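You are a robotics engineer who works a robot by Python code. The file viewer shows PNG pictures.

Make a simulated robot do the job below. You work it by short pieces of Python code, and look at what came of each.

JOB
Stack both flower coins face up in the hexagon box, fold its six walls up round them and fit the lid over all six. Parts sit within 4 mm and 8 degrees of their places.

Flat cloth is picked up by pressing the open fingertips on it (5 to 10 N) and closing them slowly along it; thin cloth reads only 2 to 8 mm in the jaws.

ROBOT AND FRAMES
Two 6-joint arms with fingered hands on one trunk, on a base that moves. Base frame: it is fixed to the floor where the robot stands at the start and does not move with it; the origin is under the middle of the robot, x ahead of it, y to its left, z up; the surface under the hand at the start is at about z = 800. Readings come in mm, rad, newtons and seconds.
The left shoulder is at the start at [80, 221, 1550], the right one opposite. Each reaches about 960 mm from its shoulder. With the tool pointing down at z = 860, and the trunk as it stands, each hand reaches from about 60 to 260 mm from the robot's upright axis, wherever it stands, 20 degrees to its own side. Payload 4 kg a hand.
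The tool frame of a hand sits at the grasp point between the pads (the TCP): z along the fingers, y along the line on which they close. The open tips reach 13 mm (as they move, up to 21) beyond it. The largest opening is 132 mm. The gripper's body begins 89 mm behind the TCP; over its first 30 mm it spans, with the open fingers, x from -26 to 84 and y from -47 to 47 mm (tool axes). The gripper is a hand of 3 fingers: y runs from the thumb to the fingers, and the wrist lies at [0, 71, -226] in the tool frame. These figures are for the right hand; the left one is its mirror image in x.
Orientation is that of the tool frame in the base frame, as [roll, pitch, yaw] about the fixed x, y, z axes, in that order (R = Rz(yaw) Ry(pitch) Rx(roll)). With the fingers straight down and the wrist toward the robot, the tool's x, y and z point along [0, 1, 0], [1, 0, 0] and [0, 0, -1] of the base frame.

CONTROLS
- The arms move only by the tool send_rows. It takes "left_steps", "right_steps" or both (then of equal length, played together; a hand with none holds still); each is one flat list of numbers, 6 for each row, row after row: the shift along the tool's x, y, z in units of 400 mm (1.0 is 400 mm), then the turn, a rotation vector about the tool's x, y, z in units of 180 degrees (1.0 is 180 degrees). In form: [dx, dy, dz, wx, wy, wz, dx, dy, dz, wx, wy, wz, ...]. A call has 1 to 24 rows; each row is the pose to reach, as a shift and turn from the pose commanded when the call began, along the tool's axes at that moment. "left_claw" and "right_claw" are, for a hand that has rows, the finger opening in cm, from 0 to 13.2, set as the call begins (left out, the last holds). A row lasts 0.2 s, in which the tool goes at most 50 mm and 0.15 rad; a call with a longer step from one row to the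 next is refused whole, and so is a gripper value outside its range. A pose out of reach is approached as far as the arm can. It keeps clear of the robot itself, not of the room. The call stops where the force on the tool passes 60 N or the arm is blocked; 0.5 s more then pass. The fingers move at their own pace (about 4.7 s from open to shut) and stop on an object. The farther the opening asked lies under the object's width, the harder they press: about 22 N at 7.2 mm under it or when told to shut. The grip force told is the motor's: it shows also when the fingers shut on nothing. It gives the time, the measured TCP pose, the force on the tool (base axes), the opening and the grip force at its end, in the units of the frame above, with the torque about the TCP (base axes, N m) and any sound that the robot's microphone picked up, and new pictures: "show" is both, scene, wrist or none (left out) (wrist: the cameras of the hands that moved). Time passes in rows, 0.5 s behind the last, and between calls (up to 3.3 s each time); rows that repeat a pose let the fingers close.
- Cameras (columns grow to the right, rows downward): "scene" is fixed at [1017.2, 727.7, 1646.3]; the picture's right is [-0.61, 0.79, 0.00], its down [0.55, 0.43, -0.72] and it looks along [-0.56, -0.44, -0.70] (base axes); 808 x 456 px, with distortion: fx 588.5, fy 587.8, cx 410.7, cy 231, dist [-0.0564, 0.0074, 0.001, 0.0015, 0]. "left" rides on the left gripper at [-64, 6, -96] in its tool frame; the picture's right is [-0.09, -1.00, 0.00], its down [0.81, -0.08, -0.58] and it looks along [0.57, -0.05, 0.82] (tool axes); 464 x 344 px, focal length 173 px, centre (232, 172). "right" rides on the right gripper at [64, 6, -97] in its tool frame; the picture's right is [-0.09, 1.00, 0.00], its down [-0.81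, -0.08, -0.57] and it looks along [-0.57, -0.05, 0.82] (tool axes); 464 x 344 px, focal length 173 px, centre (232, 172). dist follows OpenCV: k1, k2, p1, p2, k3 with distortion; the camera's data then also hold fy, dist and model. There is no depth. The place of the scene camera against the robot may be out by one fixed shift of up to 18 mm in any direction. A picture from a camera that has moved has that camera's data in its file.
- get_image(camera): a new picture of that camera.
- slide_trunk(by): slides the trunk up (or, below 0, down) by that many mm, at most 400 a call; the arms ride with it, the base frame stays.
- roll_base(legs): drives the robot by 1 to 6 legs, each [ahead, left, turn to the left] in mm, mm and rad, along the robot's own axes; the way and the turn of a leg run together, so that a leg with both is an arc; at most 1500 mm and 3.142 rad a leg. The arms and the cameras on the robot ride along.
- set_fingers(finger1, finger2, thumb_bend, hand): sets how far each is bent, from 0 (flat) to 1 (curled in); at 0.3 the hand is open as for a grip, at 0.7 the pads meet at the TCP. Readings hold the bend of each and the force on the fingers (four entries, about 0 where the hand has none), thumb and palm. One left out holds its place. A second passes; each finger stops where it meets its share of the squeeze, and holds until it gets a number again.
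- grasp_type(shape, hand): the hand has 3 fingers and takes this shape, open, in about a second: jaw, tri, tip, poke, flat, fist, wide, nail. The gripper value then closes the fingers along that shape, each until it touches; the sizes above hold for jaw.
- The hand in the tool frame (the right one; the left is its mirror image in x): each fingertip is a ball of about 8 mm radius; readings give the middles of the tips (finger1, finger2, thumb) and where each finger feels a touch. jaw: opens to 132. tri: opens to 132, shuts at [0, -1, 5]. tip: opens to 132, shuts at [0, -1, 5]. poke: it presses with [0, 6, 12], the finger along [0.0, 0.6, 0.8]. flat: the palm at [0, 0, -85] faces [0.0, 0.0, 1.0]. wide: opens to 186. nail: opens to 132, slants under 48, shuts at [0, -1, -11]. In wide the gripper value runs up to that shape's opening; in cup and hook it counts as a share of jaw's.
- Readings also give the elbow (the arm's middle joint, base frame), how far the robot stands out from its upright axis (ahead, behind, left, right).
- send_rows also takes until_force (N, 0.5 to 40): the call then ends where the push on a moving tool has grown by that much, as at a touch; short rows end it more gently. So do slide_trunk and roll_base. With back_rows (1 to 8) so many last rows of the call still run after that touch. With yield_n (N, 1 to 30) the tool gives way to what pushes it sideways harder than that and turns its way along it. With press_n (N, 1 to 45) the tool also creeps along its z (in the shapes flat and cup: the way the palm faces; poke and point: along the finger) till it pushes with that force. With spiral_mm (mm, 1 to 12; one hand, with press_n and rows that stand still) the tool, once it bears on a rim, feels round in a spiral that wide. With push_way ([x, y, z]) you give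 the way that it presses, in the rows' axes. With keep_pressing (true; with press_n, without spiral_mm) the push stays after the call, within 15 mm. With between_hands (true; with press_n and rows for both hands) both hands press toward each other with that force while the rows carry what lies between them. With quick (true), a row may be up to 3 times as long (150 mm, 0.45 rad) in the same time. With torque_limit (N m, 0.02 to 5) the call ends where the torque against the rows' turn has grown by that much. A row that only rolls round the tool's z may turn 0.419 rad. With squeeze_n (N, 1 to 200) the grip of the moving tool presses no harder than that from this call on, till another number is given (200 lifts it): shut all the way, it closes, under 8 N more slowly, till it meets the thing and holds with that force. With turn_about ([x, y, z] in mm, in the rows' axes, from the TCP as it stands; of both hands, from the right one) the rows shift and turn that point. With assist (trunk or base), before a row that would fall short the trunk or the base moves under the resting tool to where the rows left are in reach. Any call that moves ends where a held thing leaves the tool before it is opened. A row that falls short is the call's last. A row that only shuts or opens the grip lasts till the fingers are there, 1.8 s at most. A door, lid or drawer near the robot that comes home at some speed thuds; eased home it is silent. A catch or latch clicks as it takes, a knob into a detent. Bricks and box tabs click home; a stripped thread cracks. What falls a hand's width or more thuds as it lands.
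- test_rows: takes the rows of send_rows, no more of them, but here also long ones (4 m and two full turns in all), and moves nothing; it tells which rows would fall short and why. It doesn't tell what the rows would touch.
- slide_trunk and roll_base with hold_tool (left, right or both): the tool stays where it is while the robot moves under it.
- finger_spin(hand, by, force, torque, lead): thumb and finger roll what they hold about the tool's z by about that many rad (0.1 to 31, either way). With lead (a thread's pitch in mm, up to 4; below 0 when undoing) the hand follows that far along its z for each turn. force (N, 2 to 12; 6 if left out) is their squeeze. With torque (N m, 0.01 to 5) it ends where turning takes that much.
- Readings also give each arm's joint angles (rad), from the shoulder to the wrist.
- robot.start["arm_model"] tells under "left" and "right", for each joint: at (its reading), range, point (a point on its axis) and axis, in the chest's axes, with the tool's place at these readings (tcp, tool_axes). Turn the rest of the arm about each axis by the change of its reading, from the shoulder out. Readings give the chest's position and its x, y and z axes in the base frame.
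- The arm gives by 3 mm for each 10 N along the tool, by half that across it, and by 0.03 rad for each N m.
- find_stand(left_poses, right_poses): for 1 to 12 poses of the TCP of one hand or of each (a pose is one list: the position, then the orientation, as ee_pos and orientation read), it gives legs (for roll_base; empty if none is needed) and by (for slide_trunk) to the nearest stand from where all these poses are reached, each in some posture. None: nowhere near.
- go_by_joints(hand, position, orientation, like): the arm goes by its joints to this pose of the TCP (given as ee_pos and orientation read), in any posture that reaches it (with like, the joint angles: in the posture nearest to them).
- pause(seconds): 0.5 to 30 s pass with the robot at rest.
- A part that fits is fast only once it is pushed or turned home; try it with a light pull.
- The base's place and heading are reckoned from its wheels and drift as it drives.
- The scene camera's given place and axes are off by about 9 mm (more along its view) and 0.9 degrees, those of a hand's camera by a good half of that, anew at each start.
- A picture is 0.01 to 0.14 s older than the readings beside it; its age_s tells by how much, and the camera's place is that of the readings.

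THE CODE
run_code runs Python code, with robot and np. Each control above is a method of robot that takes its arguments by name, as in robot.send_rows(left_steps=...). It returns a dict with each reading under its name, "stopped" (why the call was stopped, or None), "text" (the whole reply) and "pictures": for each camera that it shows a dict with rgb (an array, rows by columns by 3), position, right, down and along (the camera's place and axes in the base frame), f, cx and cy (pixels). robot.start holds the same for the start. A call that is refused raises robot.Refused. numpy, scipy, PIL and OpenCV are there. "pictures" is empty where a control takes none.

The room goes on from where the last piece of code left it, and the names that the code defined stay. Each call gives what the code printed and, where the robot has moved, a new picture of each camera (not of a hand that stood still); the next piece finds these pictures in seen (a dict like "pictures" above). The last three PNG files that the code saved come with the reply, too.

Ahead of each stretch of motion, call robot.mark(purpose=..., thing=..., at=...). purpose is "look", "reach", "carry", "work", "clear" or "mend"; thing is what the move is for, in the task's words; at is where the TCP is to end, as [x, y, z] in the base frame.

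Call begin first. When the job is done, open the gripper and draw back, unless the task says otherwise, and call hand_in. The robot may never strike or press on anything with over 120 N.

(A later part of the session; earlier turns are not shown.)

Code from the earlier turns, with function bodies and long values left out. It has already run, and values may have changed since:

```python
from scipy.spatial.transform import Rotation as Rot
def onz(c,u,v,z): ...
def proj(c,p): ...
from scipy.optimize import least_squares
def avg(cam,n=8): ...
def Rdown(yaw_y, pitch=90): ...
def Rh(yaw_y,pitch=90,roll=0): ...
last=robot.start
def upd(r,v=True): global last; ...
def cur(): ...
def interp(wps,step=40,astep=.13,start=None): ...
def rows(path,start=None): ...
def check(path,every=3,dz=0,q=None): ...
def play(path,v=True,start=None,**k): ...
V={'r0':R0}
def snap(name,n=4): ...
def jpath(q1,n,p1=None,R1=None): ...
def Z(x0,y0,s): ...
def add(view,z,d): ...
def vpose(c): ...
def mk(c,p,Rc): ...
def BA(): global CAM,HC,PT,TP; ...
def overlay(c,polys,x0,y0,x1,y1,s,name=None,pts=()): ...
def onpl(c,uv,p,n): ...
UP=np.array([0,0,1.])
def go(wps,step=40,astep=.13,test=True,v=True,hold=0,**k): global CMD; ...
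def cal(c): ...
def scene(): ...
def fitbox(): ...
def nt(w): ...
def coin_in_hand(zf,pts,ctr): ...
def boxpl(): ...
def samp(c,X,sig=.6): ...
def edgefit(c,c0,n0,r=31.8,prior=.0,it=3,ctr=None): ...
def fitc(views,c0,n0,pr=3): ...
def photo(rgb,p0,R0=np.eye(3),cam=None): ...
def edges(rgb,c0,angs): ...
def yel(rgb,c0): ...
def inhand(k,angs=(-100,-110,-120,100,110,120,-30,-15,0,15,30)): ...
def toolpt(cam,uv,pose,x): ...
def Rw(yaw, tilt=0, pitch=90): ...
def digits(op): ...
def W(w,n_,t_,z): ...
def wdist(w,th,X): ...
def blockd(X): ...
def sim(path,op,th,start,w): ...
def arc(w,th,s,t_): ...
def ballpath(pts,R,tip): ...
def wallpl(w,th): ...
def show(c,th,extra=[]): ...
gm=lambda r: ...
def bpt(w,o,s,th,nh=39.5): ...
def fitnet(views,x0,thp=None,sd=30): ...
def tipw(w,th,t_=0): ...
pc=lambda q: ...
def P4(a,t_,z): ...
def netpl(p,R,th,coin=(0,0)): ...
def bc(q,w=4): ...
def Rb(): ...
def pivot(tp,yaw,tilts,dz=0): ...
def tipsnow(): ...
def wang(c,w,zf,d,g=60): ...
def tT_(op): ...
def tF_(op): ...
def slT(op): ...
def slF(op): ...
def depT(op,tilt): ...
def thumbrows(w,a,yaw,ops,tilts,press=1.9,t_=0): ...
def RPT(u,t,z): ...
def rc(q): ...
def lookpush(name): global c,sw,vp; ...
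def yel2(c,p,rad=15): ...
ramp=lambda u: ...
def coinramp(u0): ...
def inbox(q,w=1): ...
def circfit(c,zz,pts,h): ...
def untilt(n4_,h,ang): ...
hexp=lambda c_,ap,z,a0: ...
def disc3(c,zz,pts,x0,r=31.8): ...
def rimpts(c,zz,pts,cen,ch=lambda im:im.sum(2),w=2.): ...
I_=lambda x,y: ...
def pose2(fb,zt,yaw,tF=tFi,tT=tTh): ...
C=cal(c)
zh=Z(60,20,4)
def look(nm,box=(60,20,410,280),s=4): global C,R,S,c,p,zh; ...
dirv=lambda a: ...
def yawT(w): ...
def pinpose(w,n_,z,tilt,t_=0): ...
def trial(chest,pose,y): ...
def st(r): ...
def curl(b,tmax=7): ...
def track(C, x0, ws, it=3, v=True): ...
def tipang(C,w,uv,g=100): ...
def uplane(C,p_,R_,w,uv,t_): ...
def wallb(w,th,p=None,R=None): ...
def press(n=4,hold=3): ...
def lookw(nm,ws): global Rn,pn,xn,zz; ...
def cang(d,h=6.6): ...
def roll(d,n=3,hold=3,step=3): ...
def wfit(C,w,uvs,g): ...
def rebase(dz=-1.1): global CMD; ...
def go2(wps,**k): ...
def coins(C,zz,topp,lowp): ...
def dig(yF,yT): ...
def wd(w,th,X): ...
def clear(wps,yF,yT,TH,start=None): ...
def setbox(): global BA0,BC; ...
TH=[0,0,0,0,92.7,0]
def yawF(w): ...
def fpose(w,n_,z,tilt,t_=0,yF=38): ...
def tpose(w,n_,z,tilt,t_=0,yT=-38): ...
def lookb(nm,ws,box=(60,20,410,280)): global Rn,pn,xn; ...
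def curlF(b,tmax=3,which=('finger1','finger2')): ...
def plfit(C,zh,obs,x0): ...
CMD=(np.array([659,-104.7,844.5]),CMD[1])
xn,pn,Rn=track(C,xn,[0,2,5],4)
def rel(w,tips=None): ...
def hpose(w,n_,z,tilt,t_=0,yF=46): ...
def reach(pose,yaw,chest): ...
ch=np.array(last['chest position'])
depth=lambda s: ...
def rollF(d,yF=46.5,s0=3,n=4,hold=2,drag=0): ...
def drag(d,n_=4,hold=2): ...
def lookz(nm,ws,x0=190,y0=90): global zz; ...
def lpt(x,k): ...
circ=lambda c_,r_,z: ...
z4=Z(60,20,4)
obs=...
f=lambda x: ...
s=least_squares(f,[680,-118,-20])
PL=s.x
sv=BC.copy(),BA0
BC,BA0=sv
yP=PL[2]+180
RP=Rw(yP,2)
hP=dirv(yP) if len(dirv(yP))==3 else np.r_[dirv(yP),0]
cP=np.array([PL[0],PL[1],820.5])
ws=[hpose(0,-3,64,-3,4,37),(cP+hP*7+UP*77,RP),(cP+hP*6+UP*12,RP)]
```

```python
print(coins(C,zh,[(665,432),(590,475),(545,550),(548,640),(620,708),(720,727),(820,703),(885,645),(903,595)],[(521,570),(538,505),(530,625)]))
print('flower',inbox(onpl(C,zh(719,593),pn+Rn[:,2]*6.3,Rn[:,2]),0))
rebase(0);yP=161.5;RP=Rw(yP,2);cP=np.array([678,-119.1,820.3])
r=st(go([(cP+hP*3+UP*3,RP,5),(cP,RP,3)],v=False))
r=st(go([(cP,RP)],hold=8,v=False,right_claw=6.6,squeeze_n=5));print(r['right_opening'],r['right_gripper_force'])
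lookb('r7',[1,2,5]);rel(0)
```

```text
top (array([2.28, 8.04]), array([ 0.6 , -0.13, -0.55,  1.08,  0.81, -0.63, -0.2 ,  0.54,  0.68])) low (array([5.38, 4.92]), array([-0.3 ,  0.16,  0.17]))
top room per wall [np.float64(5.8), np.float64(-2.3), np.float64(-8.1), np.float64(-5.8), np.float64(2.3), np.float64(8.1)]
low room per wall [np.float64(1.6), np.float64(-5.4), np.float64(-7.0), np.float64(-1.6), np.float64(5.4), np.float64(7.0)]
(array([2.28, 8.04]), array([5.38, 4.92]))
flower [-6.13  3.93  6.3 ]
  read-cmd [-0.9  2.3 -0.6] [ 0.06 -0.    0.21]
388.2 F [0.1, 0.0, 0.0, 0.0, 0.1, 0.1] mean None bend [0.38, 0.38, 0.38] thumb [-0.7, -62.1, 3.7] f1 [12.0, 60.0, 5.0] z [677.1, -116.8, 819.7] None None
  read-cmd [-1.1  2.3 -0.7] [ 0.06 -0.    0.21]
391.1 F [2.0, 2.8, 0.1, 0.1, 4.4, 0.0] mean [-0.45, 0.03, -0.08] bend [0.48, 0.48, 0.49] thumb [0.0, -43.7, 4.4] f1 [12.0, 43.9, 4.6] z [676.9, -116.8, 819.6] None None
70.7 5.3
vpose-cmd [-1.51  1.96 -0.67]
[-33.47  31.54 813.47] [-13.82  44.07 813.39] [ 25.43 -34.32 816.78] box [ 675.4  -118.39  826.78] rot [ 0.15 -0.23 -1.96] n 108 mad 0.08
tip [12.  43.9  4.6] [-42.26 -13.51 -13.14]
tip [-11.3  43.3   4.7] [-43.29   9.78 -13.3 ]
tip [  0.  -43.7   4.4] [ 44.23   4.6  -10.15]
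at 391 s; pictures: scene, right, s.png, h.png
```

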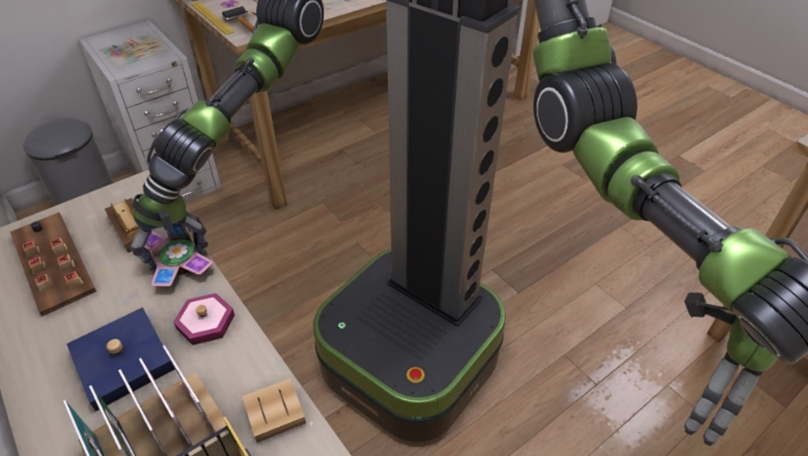

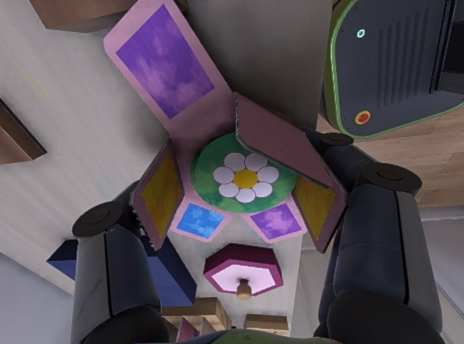

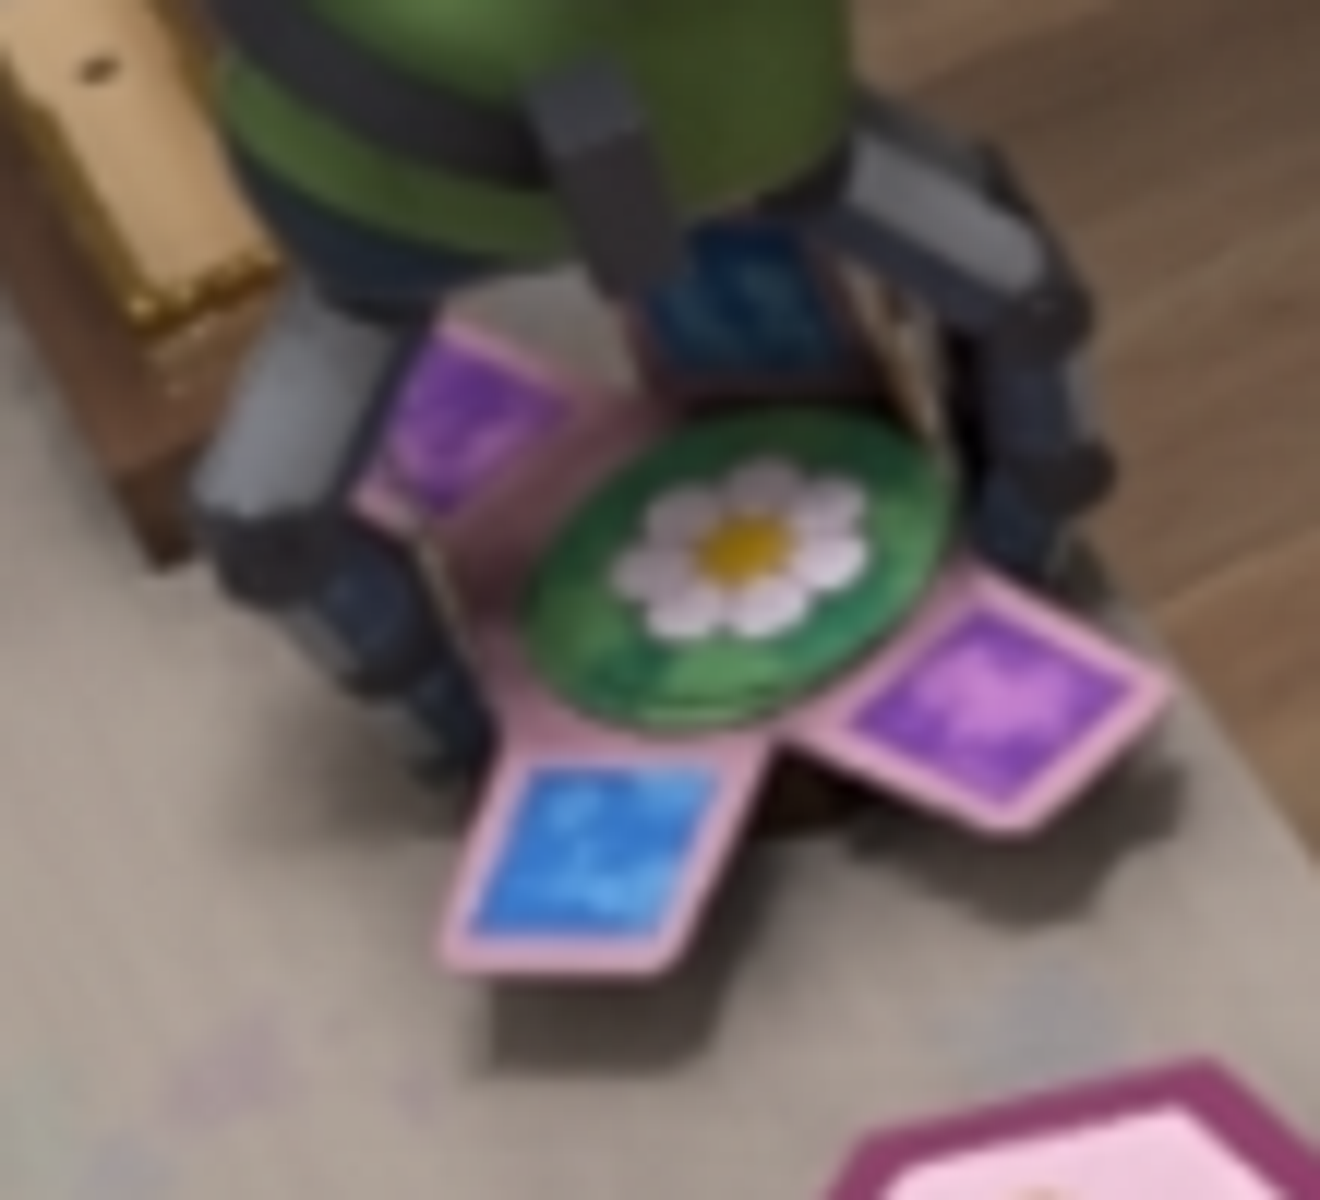

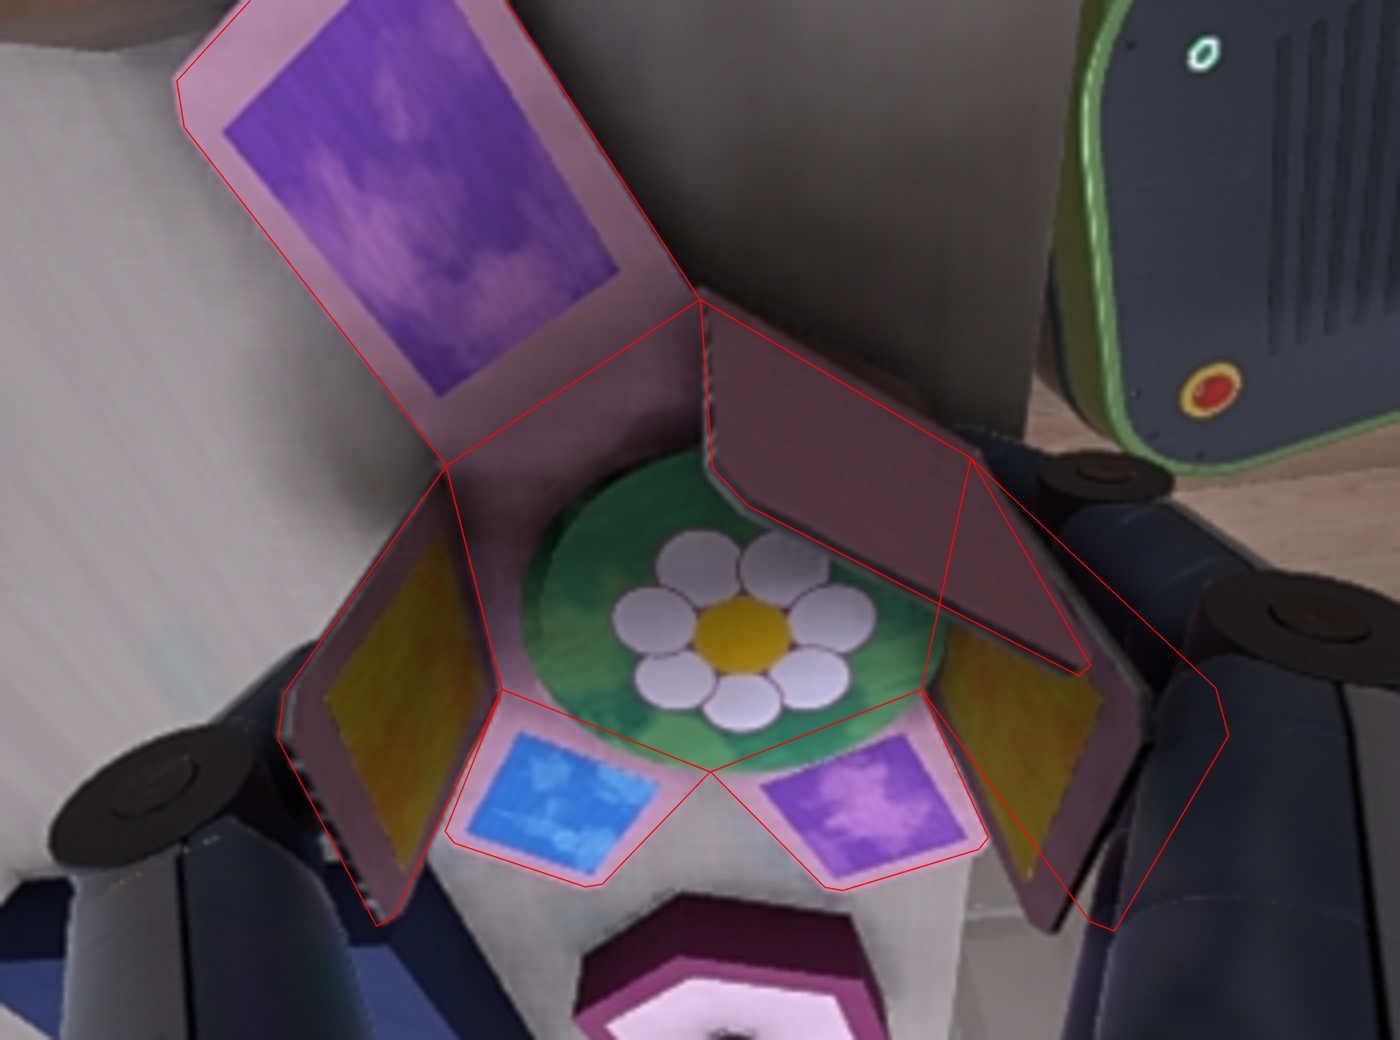

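```python
rebase(0);p0=CMD[0].copy();R1=Rot.from_euler('z',18,degrees=True).as_matrix()@CMD[1];p1=p0+[17,7.5,0]
robot.mark(purpose='carry',thing='plinth of the hexagon box',at=p1.tolist())
r=st(go([(p0+UP*3,CMD[1],3),(p1+UP*3,R1,3)],v=False))
if not r['stopped']:
    r=st(go([(p1-UP*2,R1,1.2)],v=False,until_force=1.0));print(r['stopped'],r['right_ft_force'])
xn[:2]+=[17.3,7.3];xn[5]+=np.radians(18)
lookb('r8',[1,2,5]);rel(0)
```

```text
read-cmd [ 3.11 -0.66 -1.43] [ 0.   -0.02 -0.24]
393.2 F [2.0, 2.7, 0.0, 0.0, 4.6, 0.0] mean None bend [0.49, 0.48, 0.49] thumb [0.0, -43.7, 4.4] f1 [12.1, 43.3, 4.9] z [696.6, -110.3, 821.2] None None
  read-cmd [0. 0. 0.] [0. 0. 0.]
394.7 F [1.8, 2.7, 0.1, 0.0, 4.8, 0.0] mean None bend [0.49, 0.48, 0.49] thumb [0.0, -43.7, 4.4] f1 [12.1, 43.3, 4.9] z [695.4, -111.2, 819.7] None None
stopped in row 5 (right hand): the force on the tool changed by as much as was asked; the commanded pose now lies on the row's line, as far along as the tool got [0.6, 0.0, -1.5]
vpose-cmd [-0.91  0.18 -0.1 ]
[-22.4   13.1  813.15] [ -7.89  31.45 813.37] [ 53.28 -31.34 816.76] box [ 693.82 -112.54  826.71] rot [ 0.21 -0.14 15.71] n 108 mad 0.08
tip [12.1 43.3  4.9] [-41.63 -13.55 -13.44]
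tip [-11.3  43.3   4.7] [-43.27   9.79 -13.31]
tip [  0.  -43.7   4.4] [ 44.25   4.58 -10.05]
at 395 s; pictures: scene, right, s.png, h.png
```

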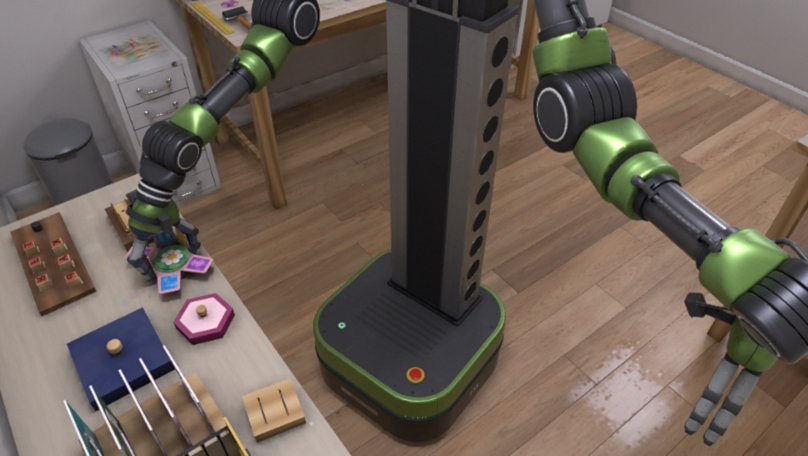

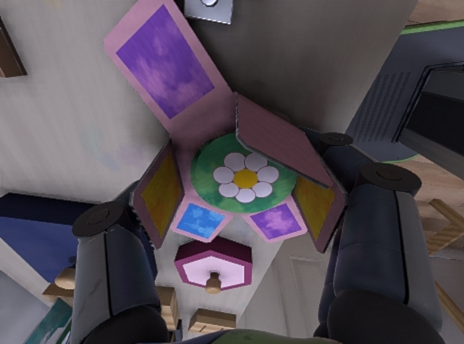

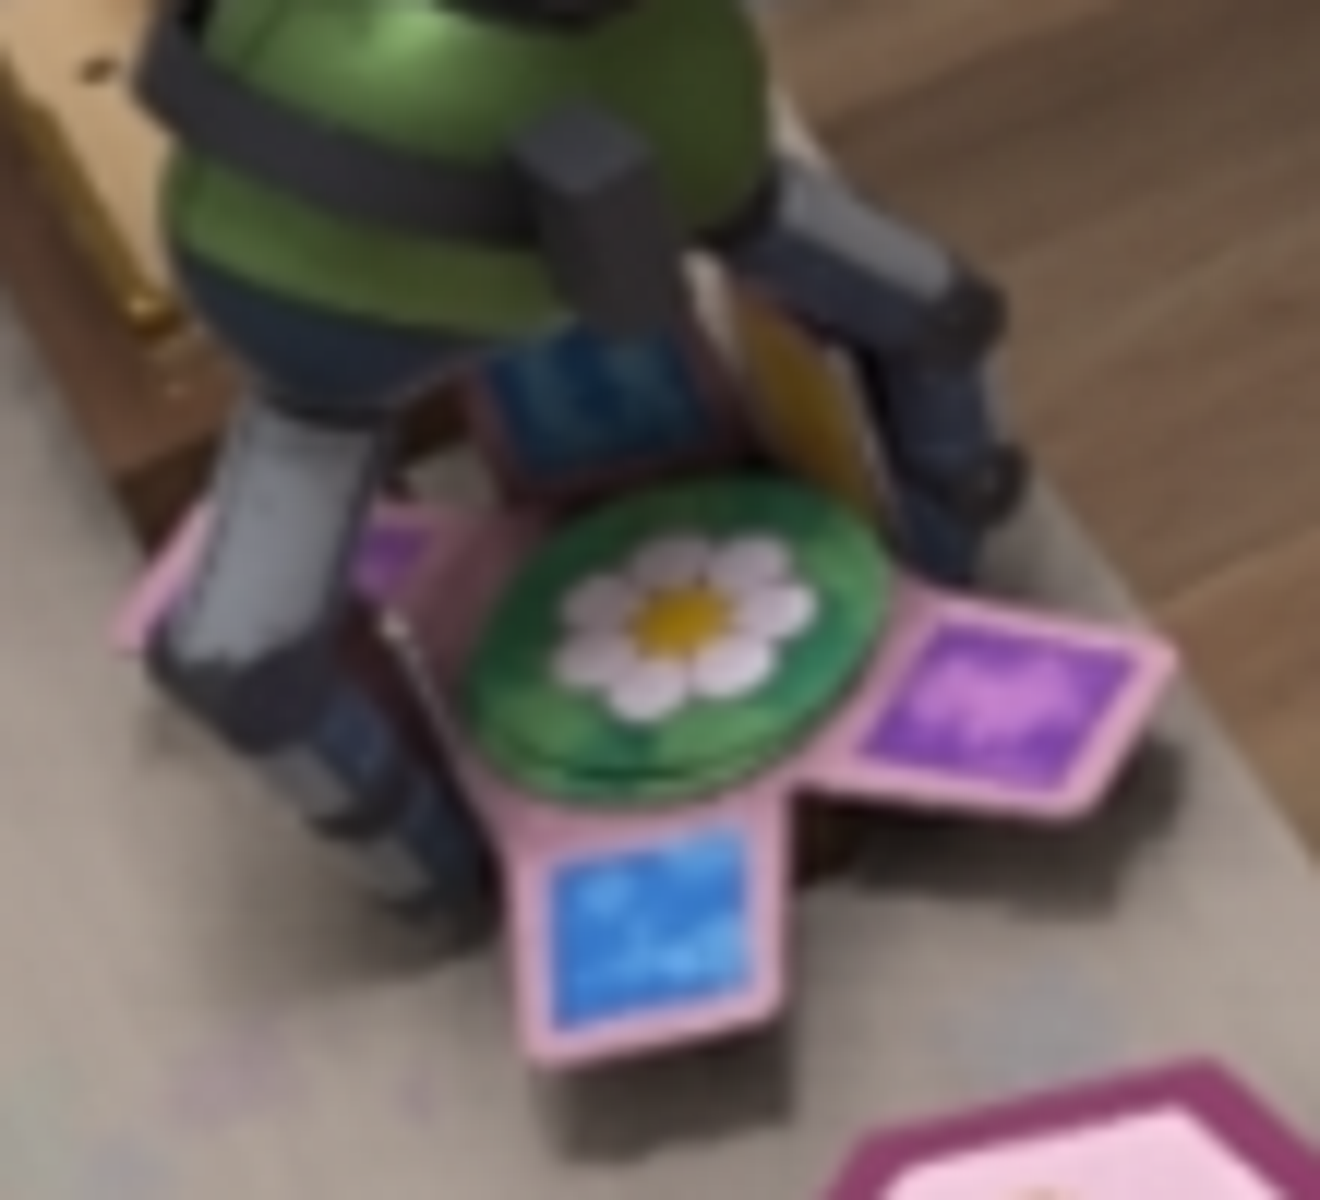

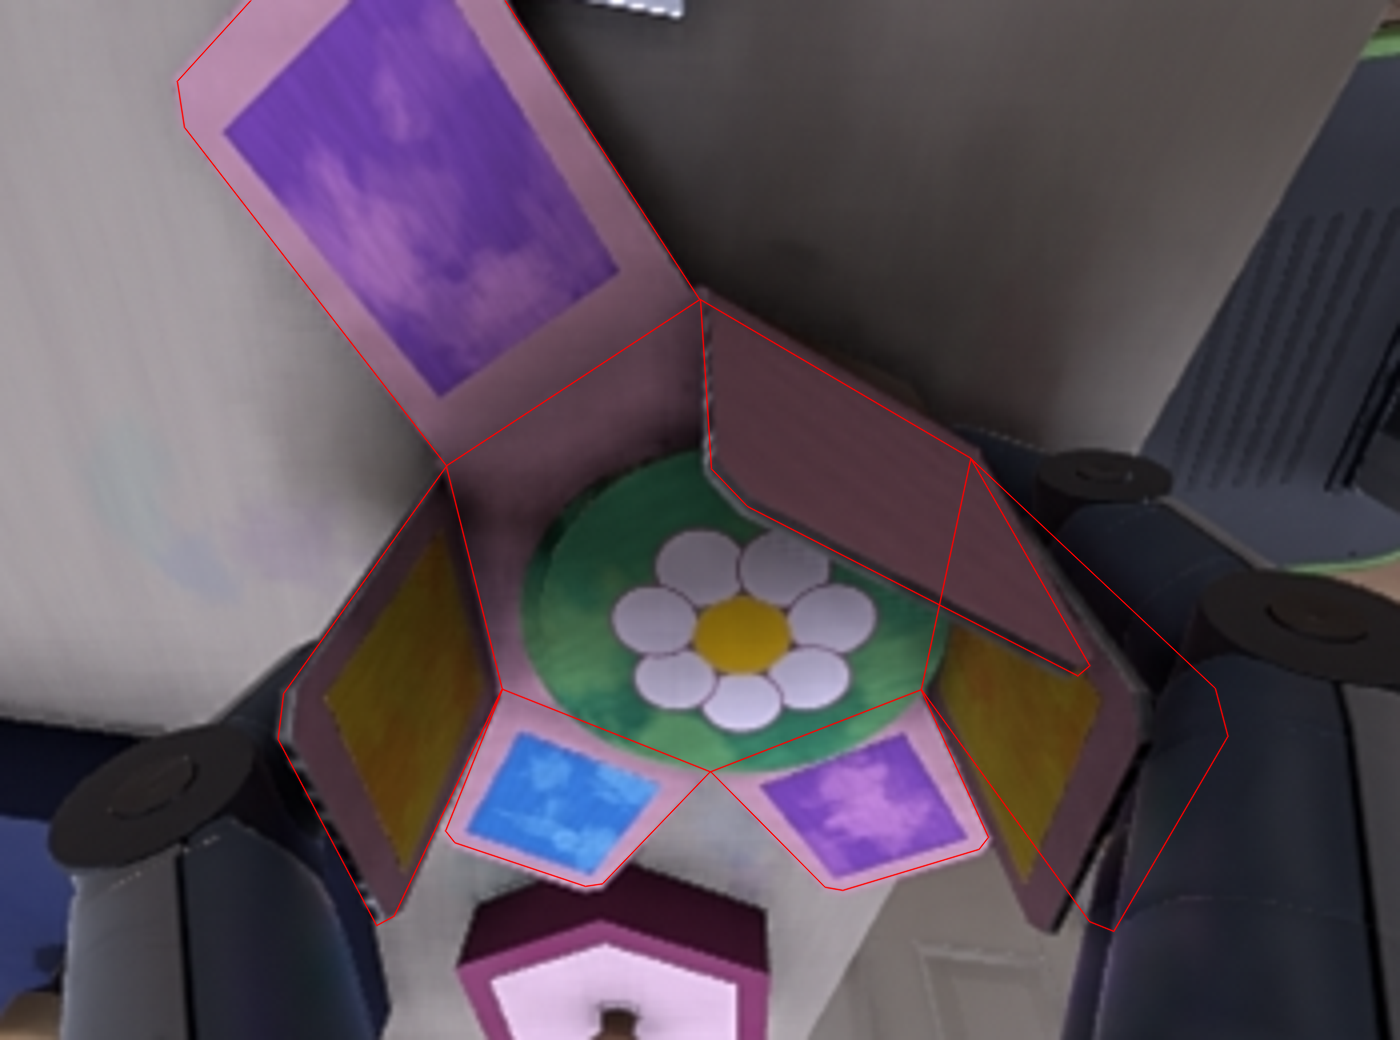

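```python
setbox();BC[2]=826.4;rebase(0);PL=np.array([695,-112.5,-.7]);n3_,t3_=nt(3)
ws=[(CMD[0]+n3_*5+UP*10,CMD[1]),(CMD[0]+n3_*6+UP*80,CMD[1])];w3=hpose(5,-10,70,-8,0);w4=hpose(5,33,58,-18,0)
clear(ws,61,-62,TH);clear([w3,w4],53,-54,TH,ws[1])
robot.mark(purpose='clear',thing='plinth of the hexagon box',at=ws[1][0].tolist())
r=st(go([(CMD[0],None)],hold=3,v=False,right_claw=10.6,squeeze_n=30))
r=st(go([ws[0]+(6,),ws[1]+(18,)],v=False))
robot.mark(purpose='reach',thing='wall of the hexagon box',at=hpose(5,21,14,-22.5)[0].tolist())
r=st(go([w3+(20,),w4+(15,)],v=False,right_claw=7.6))
r=st(upd(robot.set_fingers(thumb_bend=.61,hand='right'),False))
lookb('r9',[5,1]);rel(5)
```

```text
0 walls [ 4.5 17.4 19.8 -4.7 11.8 26. ] block 76 table 5.4 coin 48.9
1 walls [ 5.3 17.6 23.   2.7 18.8 26.1] block 78 table 15.7 coin 53.2
0 walls [15.9 65.3 60.4 12.4 24.7 49. ] block 47 table 74.7 coin 54.1
1 walls [10.8 63.7 65.9 28.8  9.  39.5] block 31 table 45.7 coin 46.2
  read-cmd [0.41 0.22 1.7 ] [-0.08  0.    0.  ]
396.6 F [0.0, 0.1, 0.0, 0.0, 0.1, 0.1] mean [0.17, 0.0, -0.14] bend [0.38, 0.38, 0.38] thumb [-0.1, -62.0, 3.8] f1 [11.6, 60.7, 5.9] z [694.9, -110.8, 821.3] None None
  read-cmd [2.09 0.64 0.1 ] [ 0.04 -0.    0.  ]
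398.3 F [0.0, 0.0, 0.0, 0.0, 0.1, 0.1] mean None bend [0.38, 0.38, 0.38] thumb [-0.1, -62.0, 3.8] f1 [11.6, 60.7, 5.9] z [690.6, -109.9, 899.7] None None
  read-cmd [1.25 1.39 0.96] [-0.13 -0.06 -0.06]
401.5 F [0.0, 0.1, 0.0, 0.0, 0.1, 0.0] mean None bend [0.47, 0.47, 0.47] thumb [0.6, -47.0, 4.2] f1 [12.9, 45.9, 5.5] z [728.6, -181.9, 875.9] None None
402.4 F [0.0, 0.1, 0.1, 0.1, 0.0, 0.0] mean [0.0, 0.03, 0.09] bend [0.47, 0.47, 0.61] thumb [-0.1, -24.0, 4.1] f1 [12.9, 45.9, 5.5] z [728.6, -181.6, 875.9] None None
vpose-cmd [0.92 1.43 0.83]
[-25.89 -21.98 884.45] [ -4.28 -34.57 884.07] [-48.17 -86.52 864.57] box [ 695.21 -112.18  825.87] rot [ 0.01 -0.04 15.49] n 38 mad 0.06
tip [12.9 45.9  5.5] [ 31.76 -12.67  58.59]
tip [-12.1  45.7   5.9] [31.76 12.33 58.19]
tip [ -0.1 -24.    4.1] [98.74  0.55 38.7 ]
at 402 s; pictures: scene, right, s.png, h.png
```

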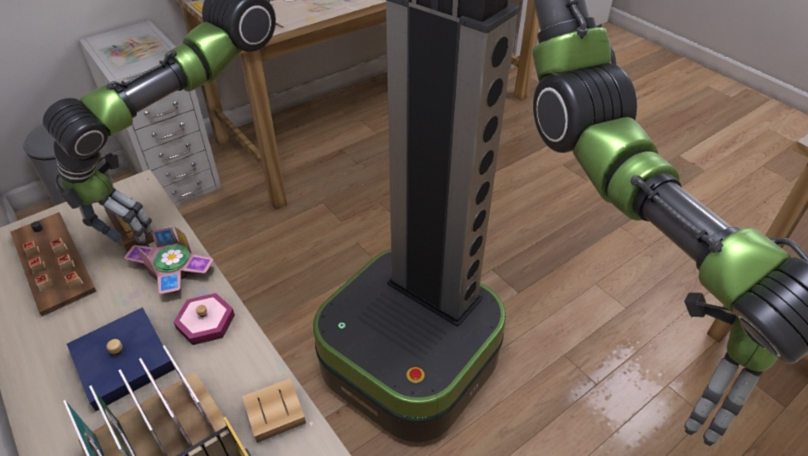

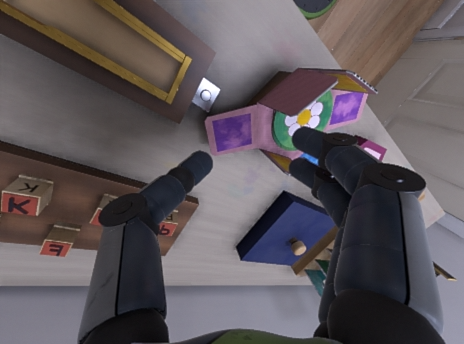

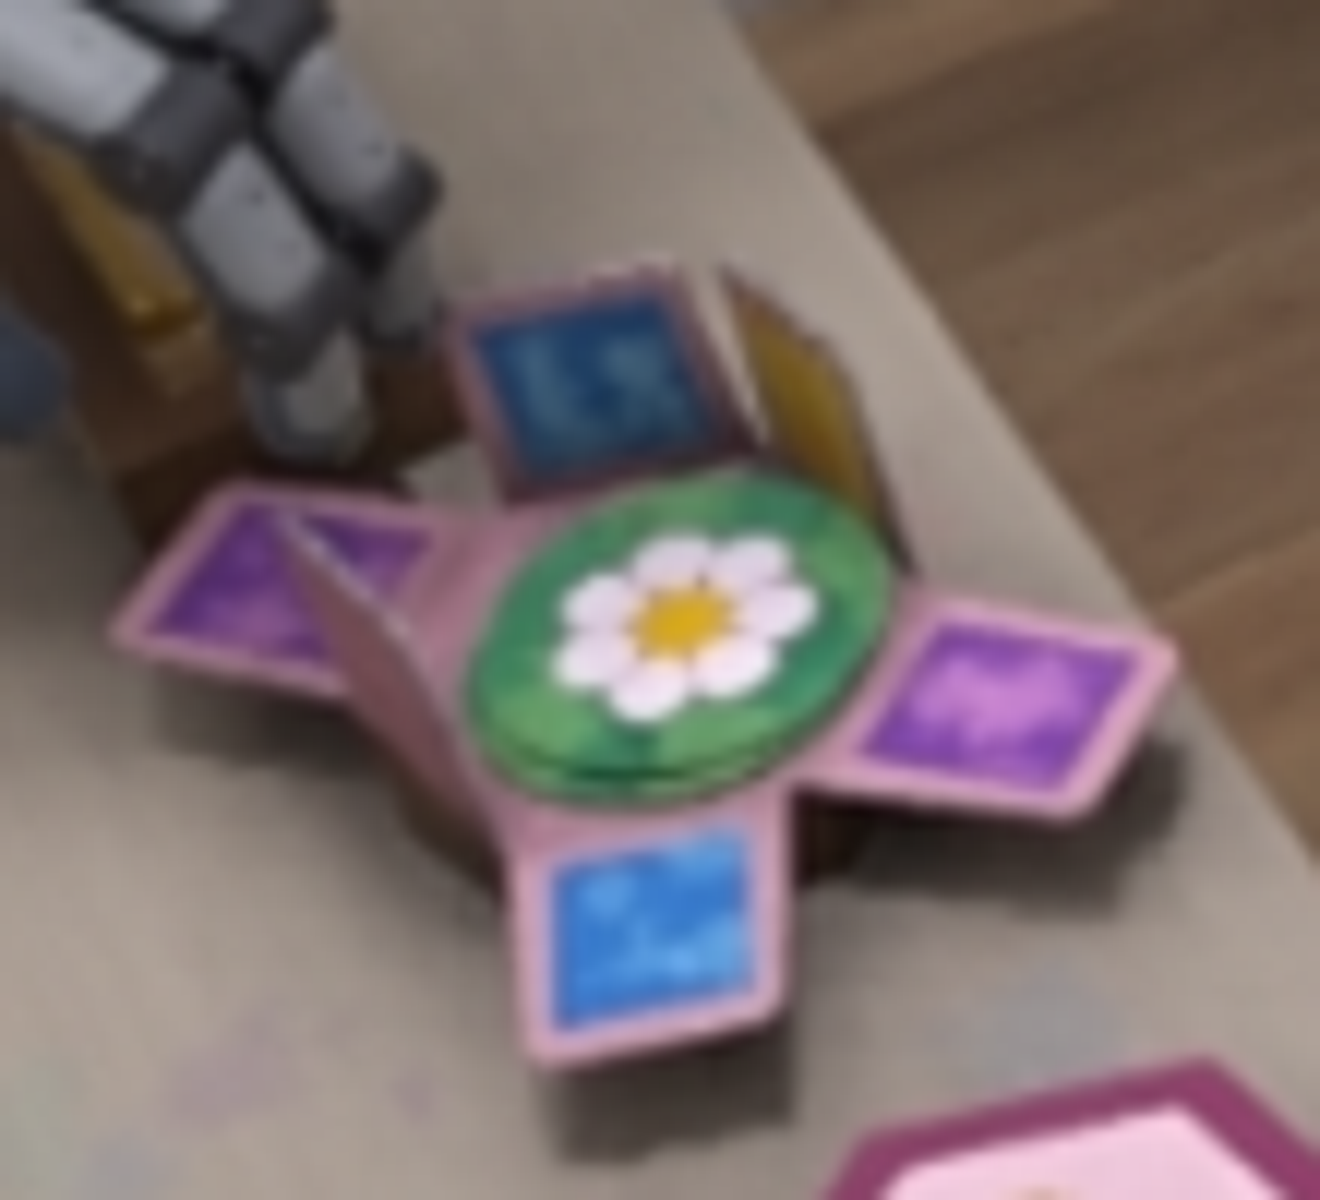

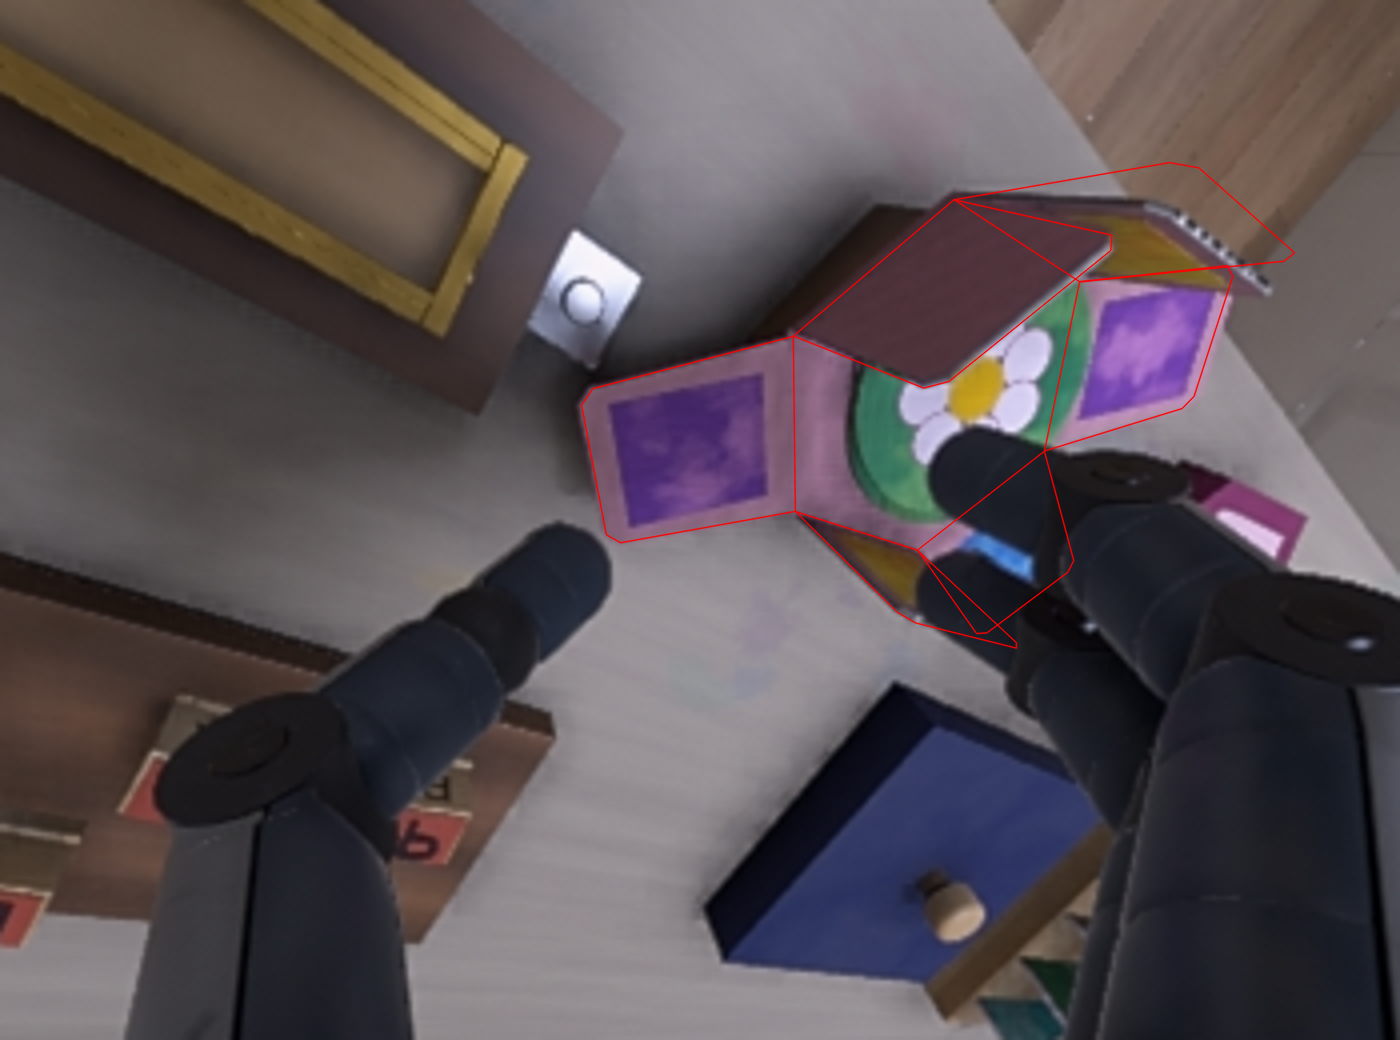

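```python
xn,pn,Rn=track(C,xn,[5,2],4);a3=tipang(C,3,zh(1215,240),86);print(a3);xn[9]=TH[3]=a3
print(inbox(onz(C,*zh(481,413),823),5),inbox(onz(C,*zh(592,368),802),5),inbox(onpl(C,zh(976,389),pn+Rn[:,2]*6.3,Rn[:,2]),5))
setbox();BC[2]=826.2;rebase(0)
ws=[hpose(5,34,42,-21,0),hpose(5,34,25,-24,0)]
r=st(go([ws[0]+(8,),ws[1]+(6,)],v=False))
lookb('s0',[5,2]);rel(5)
```

```text
box [ 694.87 -112.27  825.86] rot [ 0.35 -0.01 15.93] n 71 mad 0.07
86.0
[106.77 -17.88  -2.21] [ 79.44 -16.74 -23.37] [-6.87 -2.87  6.3 ]
  read-cmd [ 0.63 -0.52  1.04] [-0.04  0.04  0.18]
404.2 F [0.0, 0.0, 0.1, 0.0, 0.0, 0.1] mean None bend [0.47, 0.47, 0.61] thumb [-0.1, -24.0, 4.1] f1 [12.9, 45.9, 5.5] z [729.2, -183.2, 838.1] None None
vpose-cmd [-0.38 -0.47  1.46]
[-28.82 -22.8  852.1 ] [ -7.14 -35.26 851.62] [-49.65 -85.18 825.05] box [ 693.3  -112.57  827.66] rot [ 0.11  0.07 15.85] n 59 mad 0.09
tip [12.9 45.9  5.5] [ 34.53 -11.98  24.51]
tip [-12.1  45.7   5.9] [34.44 13.02 24.03]
tip [ -0.1 -24.    4.1] [99.    1.28 -2.4 ]
at 404 s; pictures: scene, right, s.png, h.png
```

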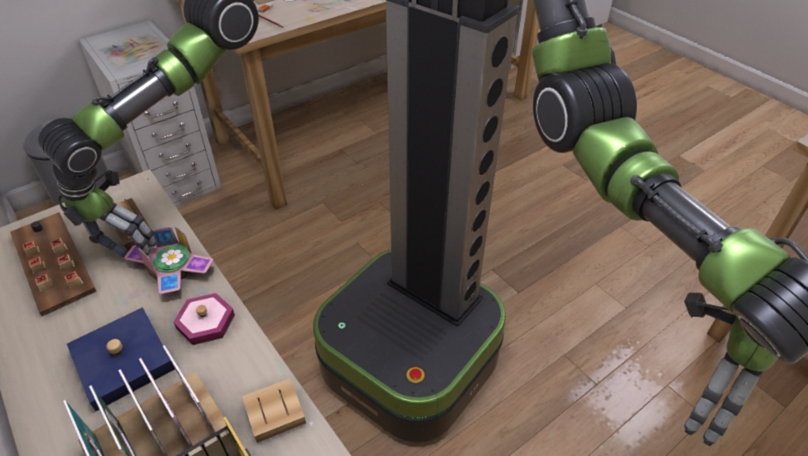

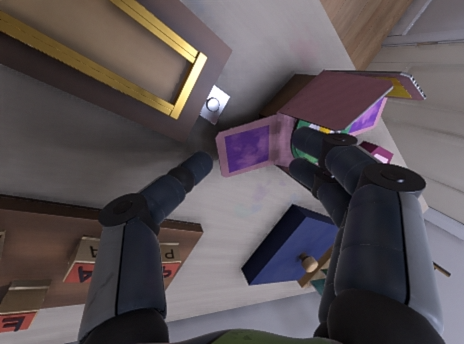

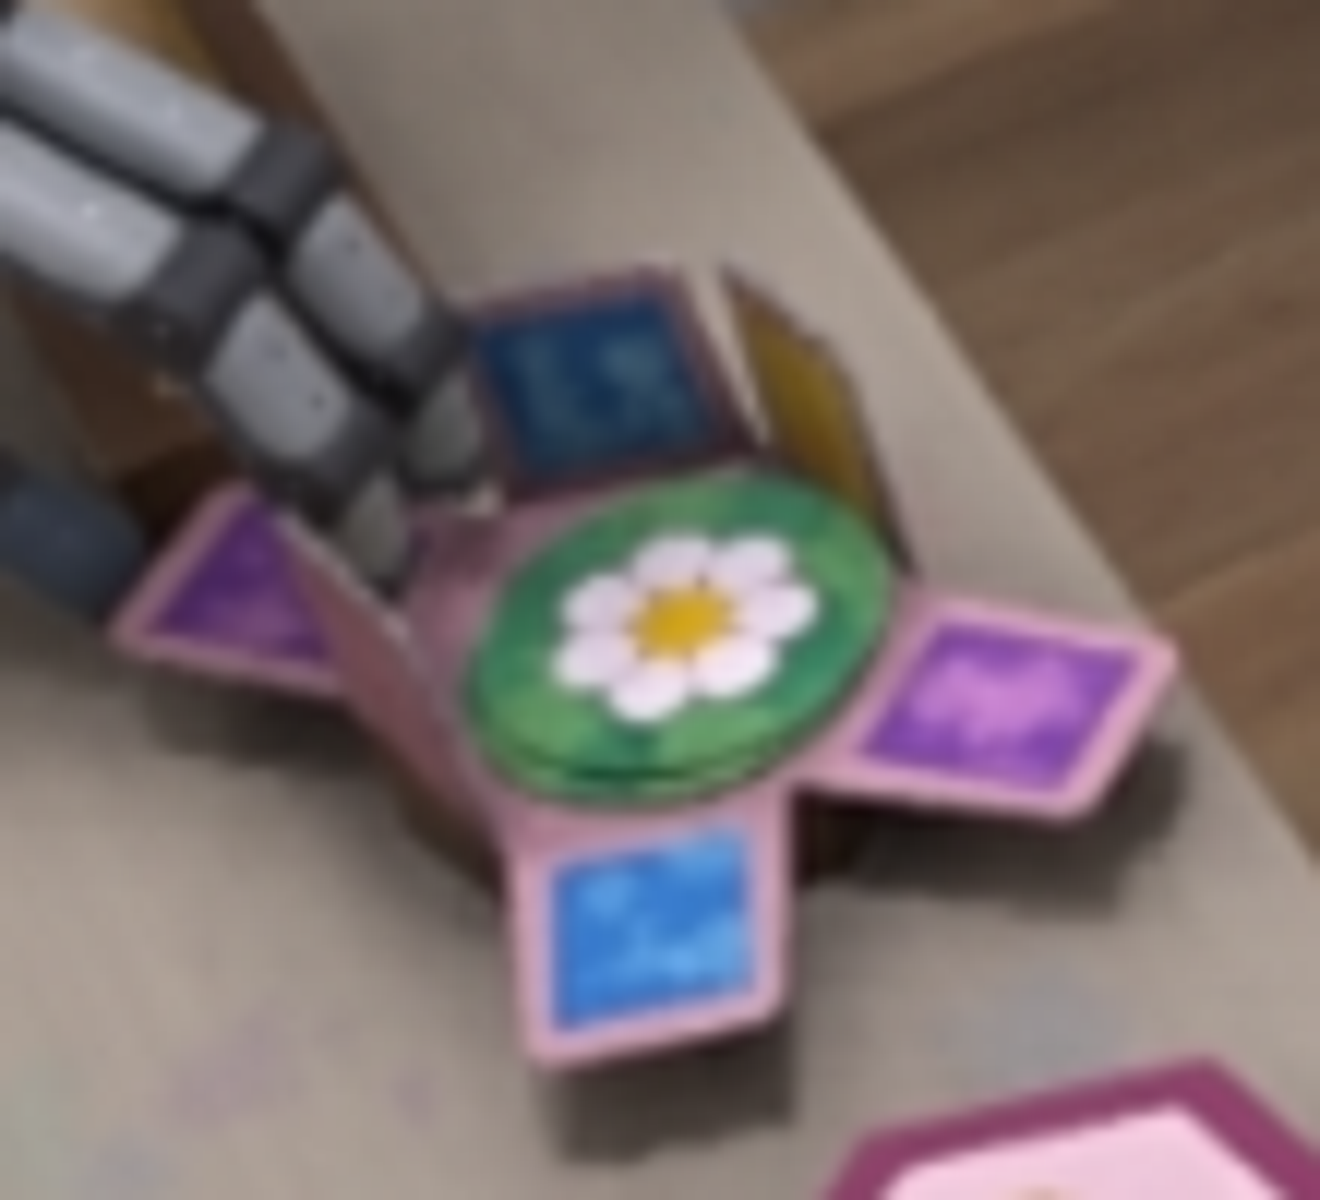

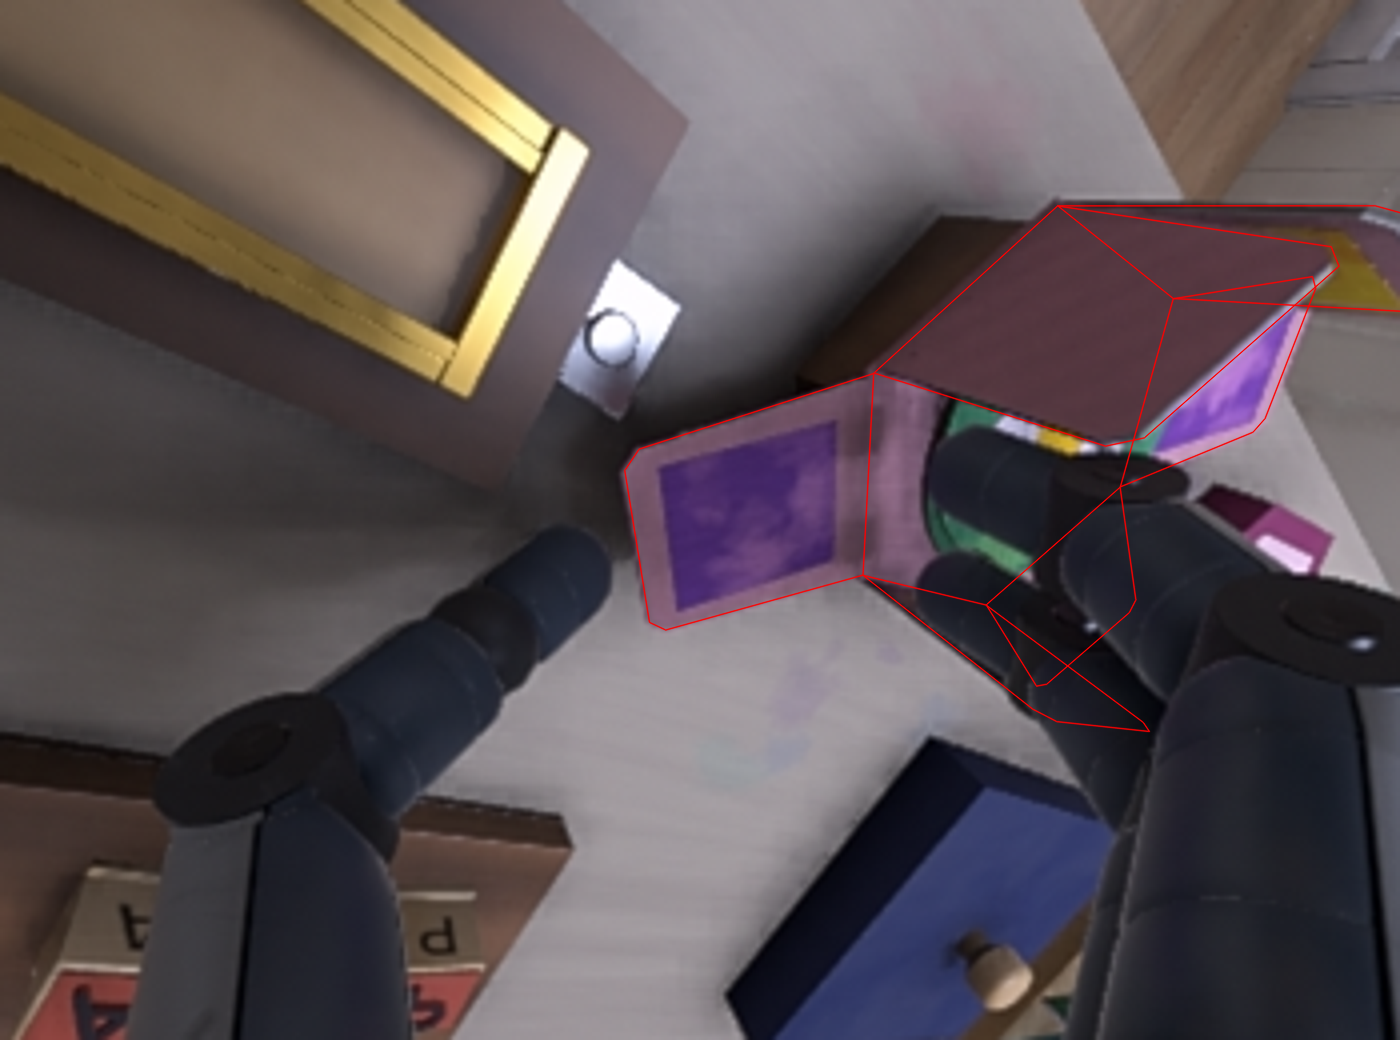

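```python
setbox();BC[2]=827.3;rebase(0)
ws=[hpose(5,31,17.3,-24,-.5),hpose(5,21.5,16.5,-24,-.5),hpose(5,20.3,15.3,-22.6,-.5)]
r=st(go([ws[0]+(4,),ws[1]+(3.5,),ws[2]+(2,)],v=False))
r=press(4,2)
def settle(ix,f=2,tm=5):
    for i in range(tm):
        if sum(last['right_finger forces'][k] for k in ix)>=f:break
        st(upd(robot.pause(seconds=.5),False))
settle([0,1])
lookb('s1',[5,2]);rel(5)
```

```text
read-cmd [ 1.81 -0.02  0.16] [0.24 0.05 0.21]
406.0 F [0.1, 0.0, 0.0, 0.0, 0.1, 0.0] mean None bend [0.47, 0.47, 0.61] thumb [-0.1, -24.0, 4.1] f1 [12.9, 45.9, 5.5] z [722.5, -171.2, 829.7] None None
  read-cmd [ 1.41  0.38 -3.14] [0.24 0.05 0.21]
407.1 F [0.0, 0.3, 0.0, 0.0, 0.0, 0.0] mean [0.15, -0.05, 0.06] bend [0.47, 0.47, 0.61] thumb [-0.1, -24.0, 4.1] f1 [12.9, 45.9, 5.5] z [722.1, -170.8, 826.4] 4 None
407.6 F [1.3, 1.5, 0.0, 0.0, 0.0, 0.1] mean [0.06, 0.04, 1.78] bend [0.47, 0.47, 0.61] thumb [-0.1, -24.0, 4.1] f1 [12.1, 46.3, 4.3] z [721.9, -170.9, 825.5] 4 None
vpose-cmd [ 0.93  1.03 -4.57]
[-19.86 -11.51 839.11] [  1.55 -22.83 838.96] [-41.49 -73.78 811.81] box [ 693.7  -110.1   826.54] rot [ 0.18 -0.05 15.97] n 48 mad 0.07
tip [12.1 46.3  4.3] [ 21.89 -12.89  12.65]
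tip [-12.1  47.    4.8] [21.05 11.31 12.46]
tip [ -0.1 -24.    4.1] [ 86.74  -0.67 -14.49]
at 408 s; pictures: scene, right, s.png, h.png
```

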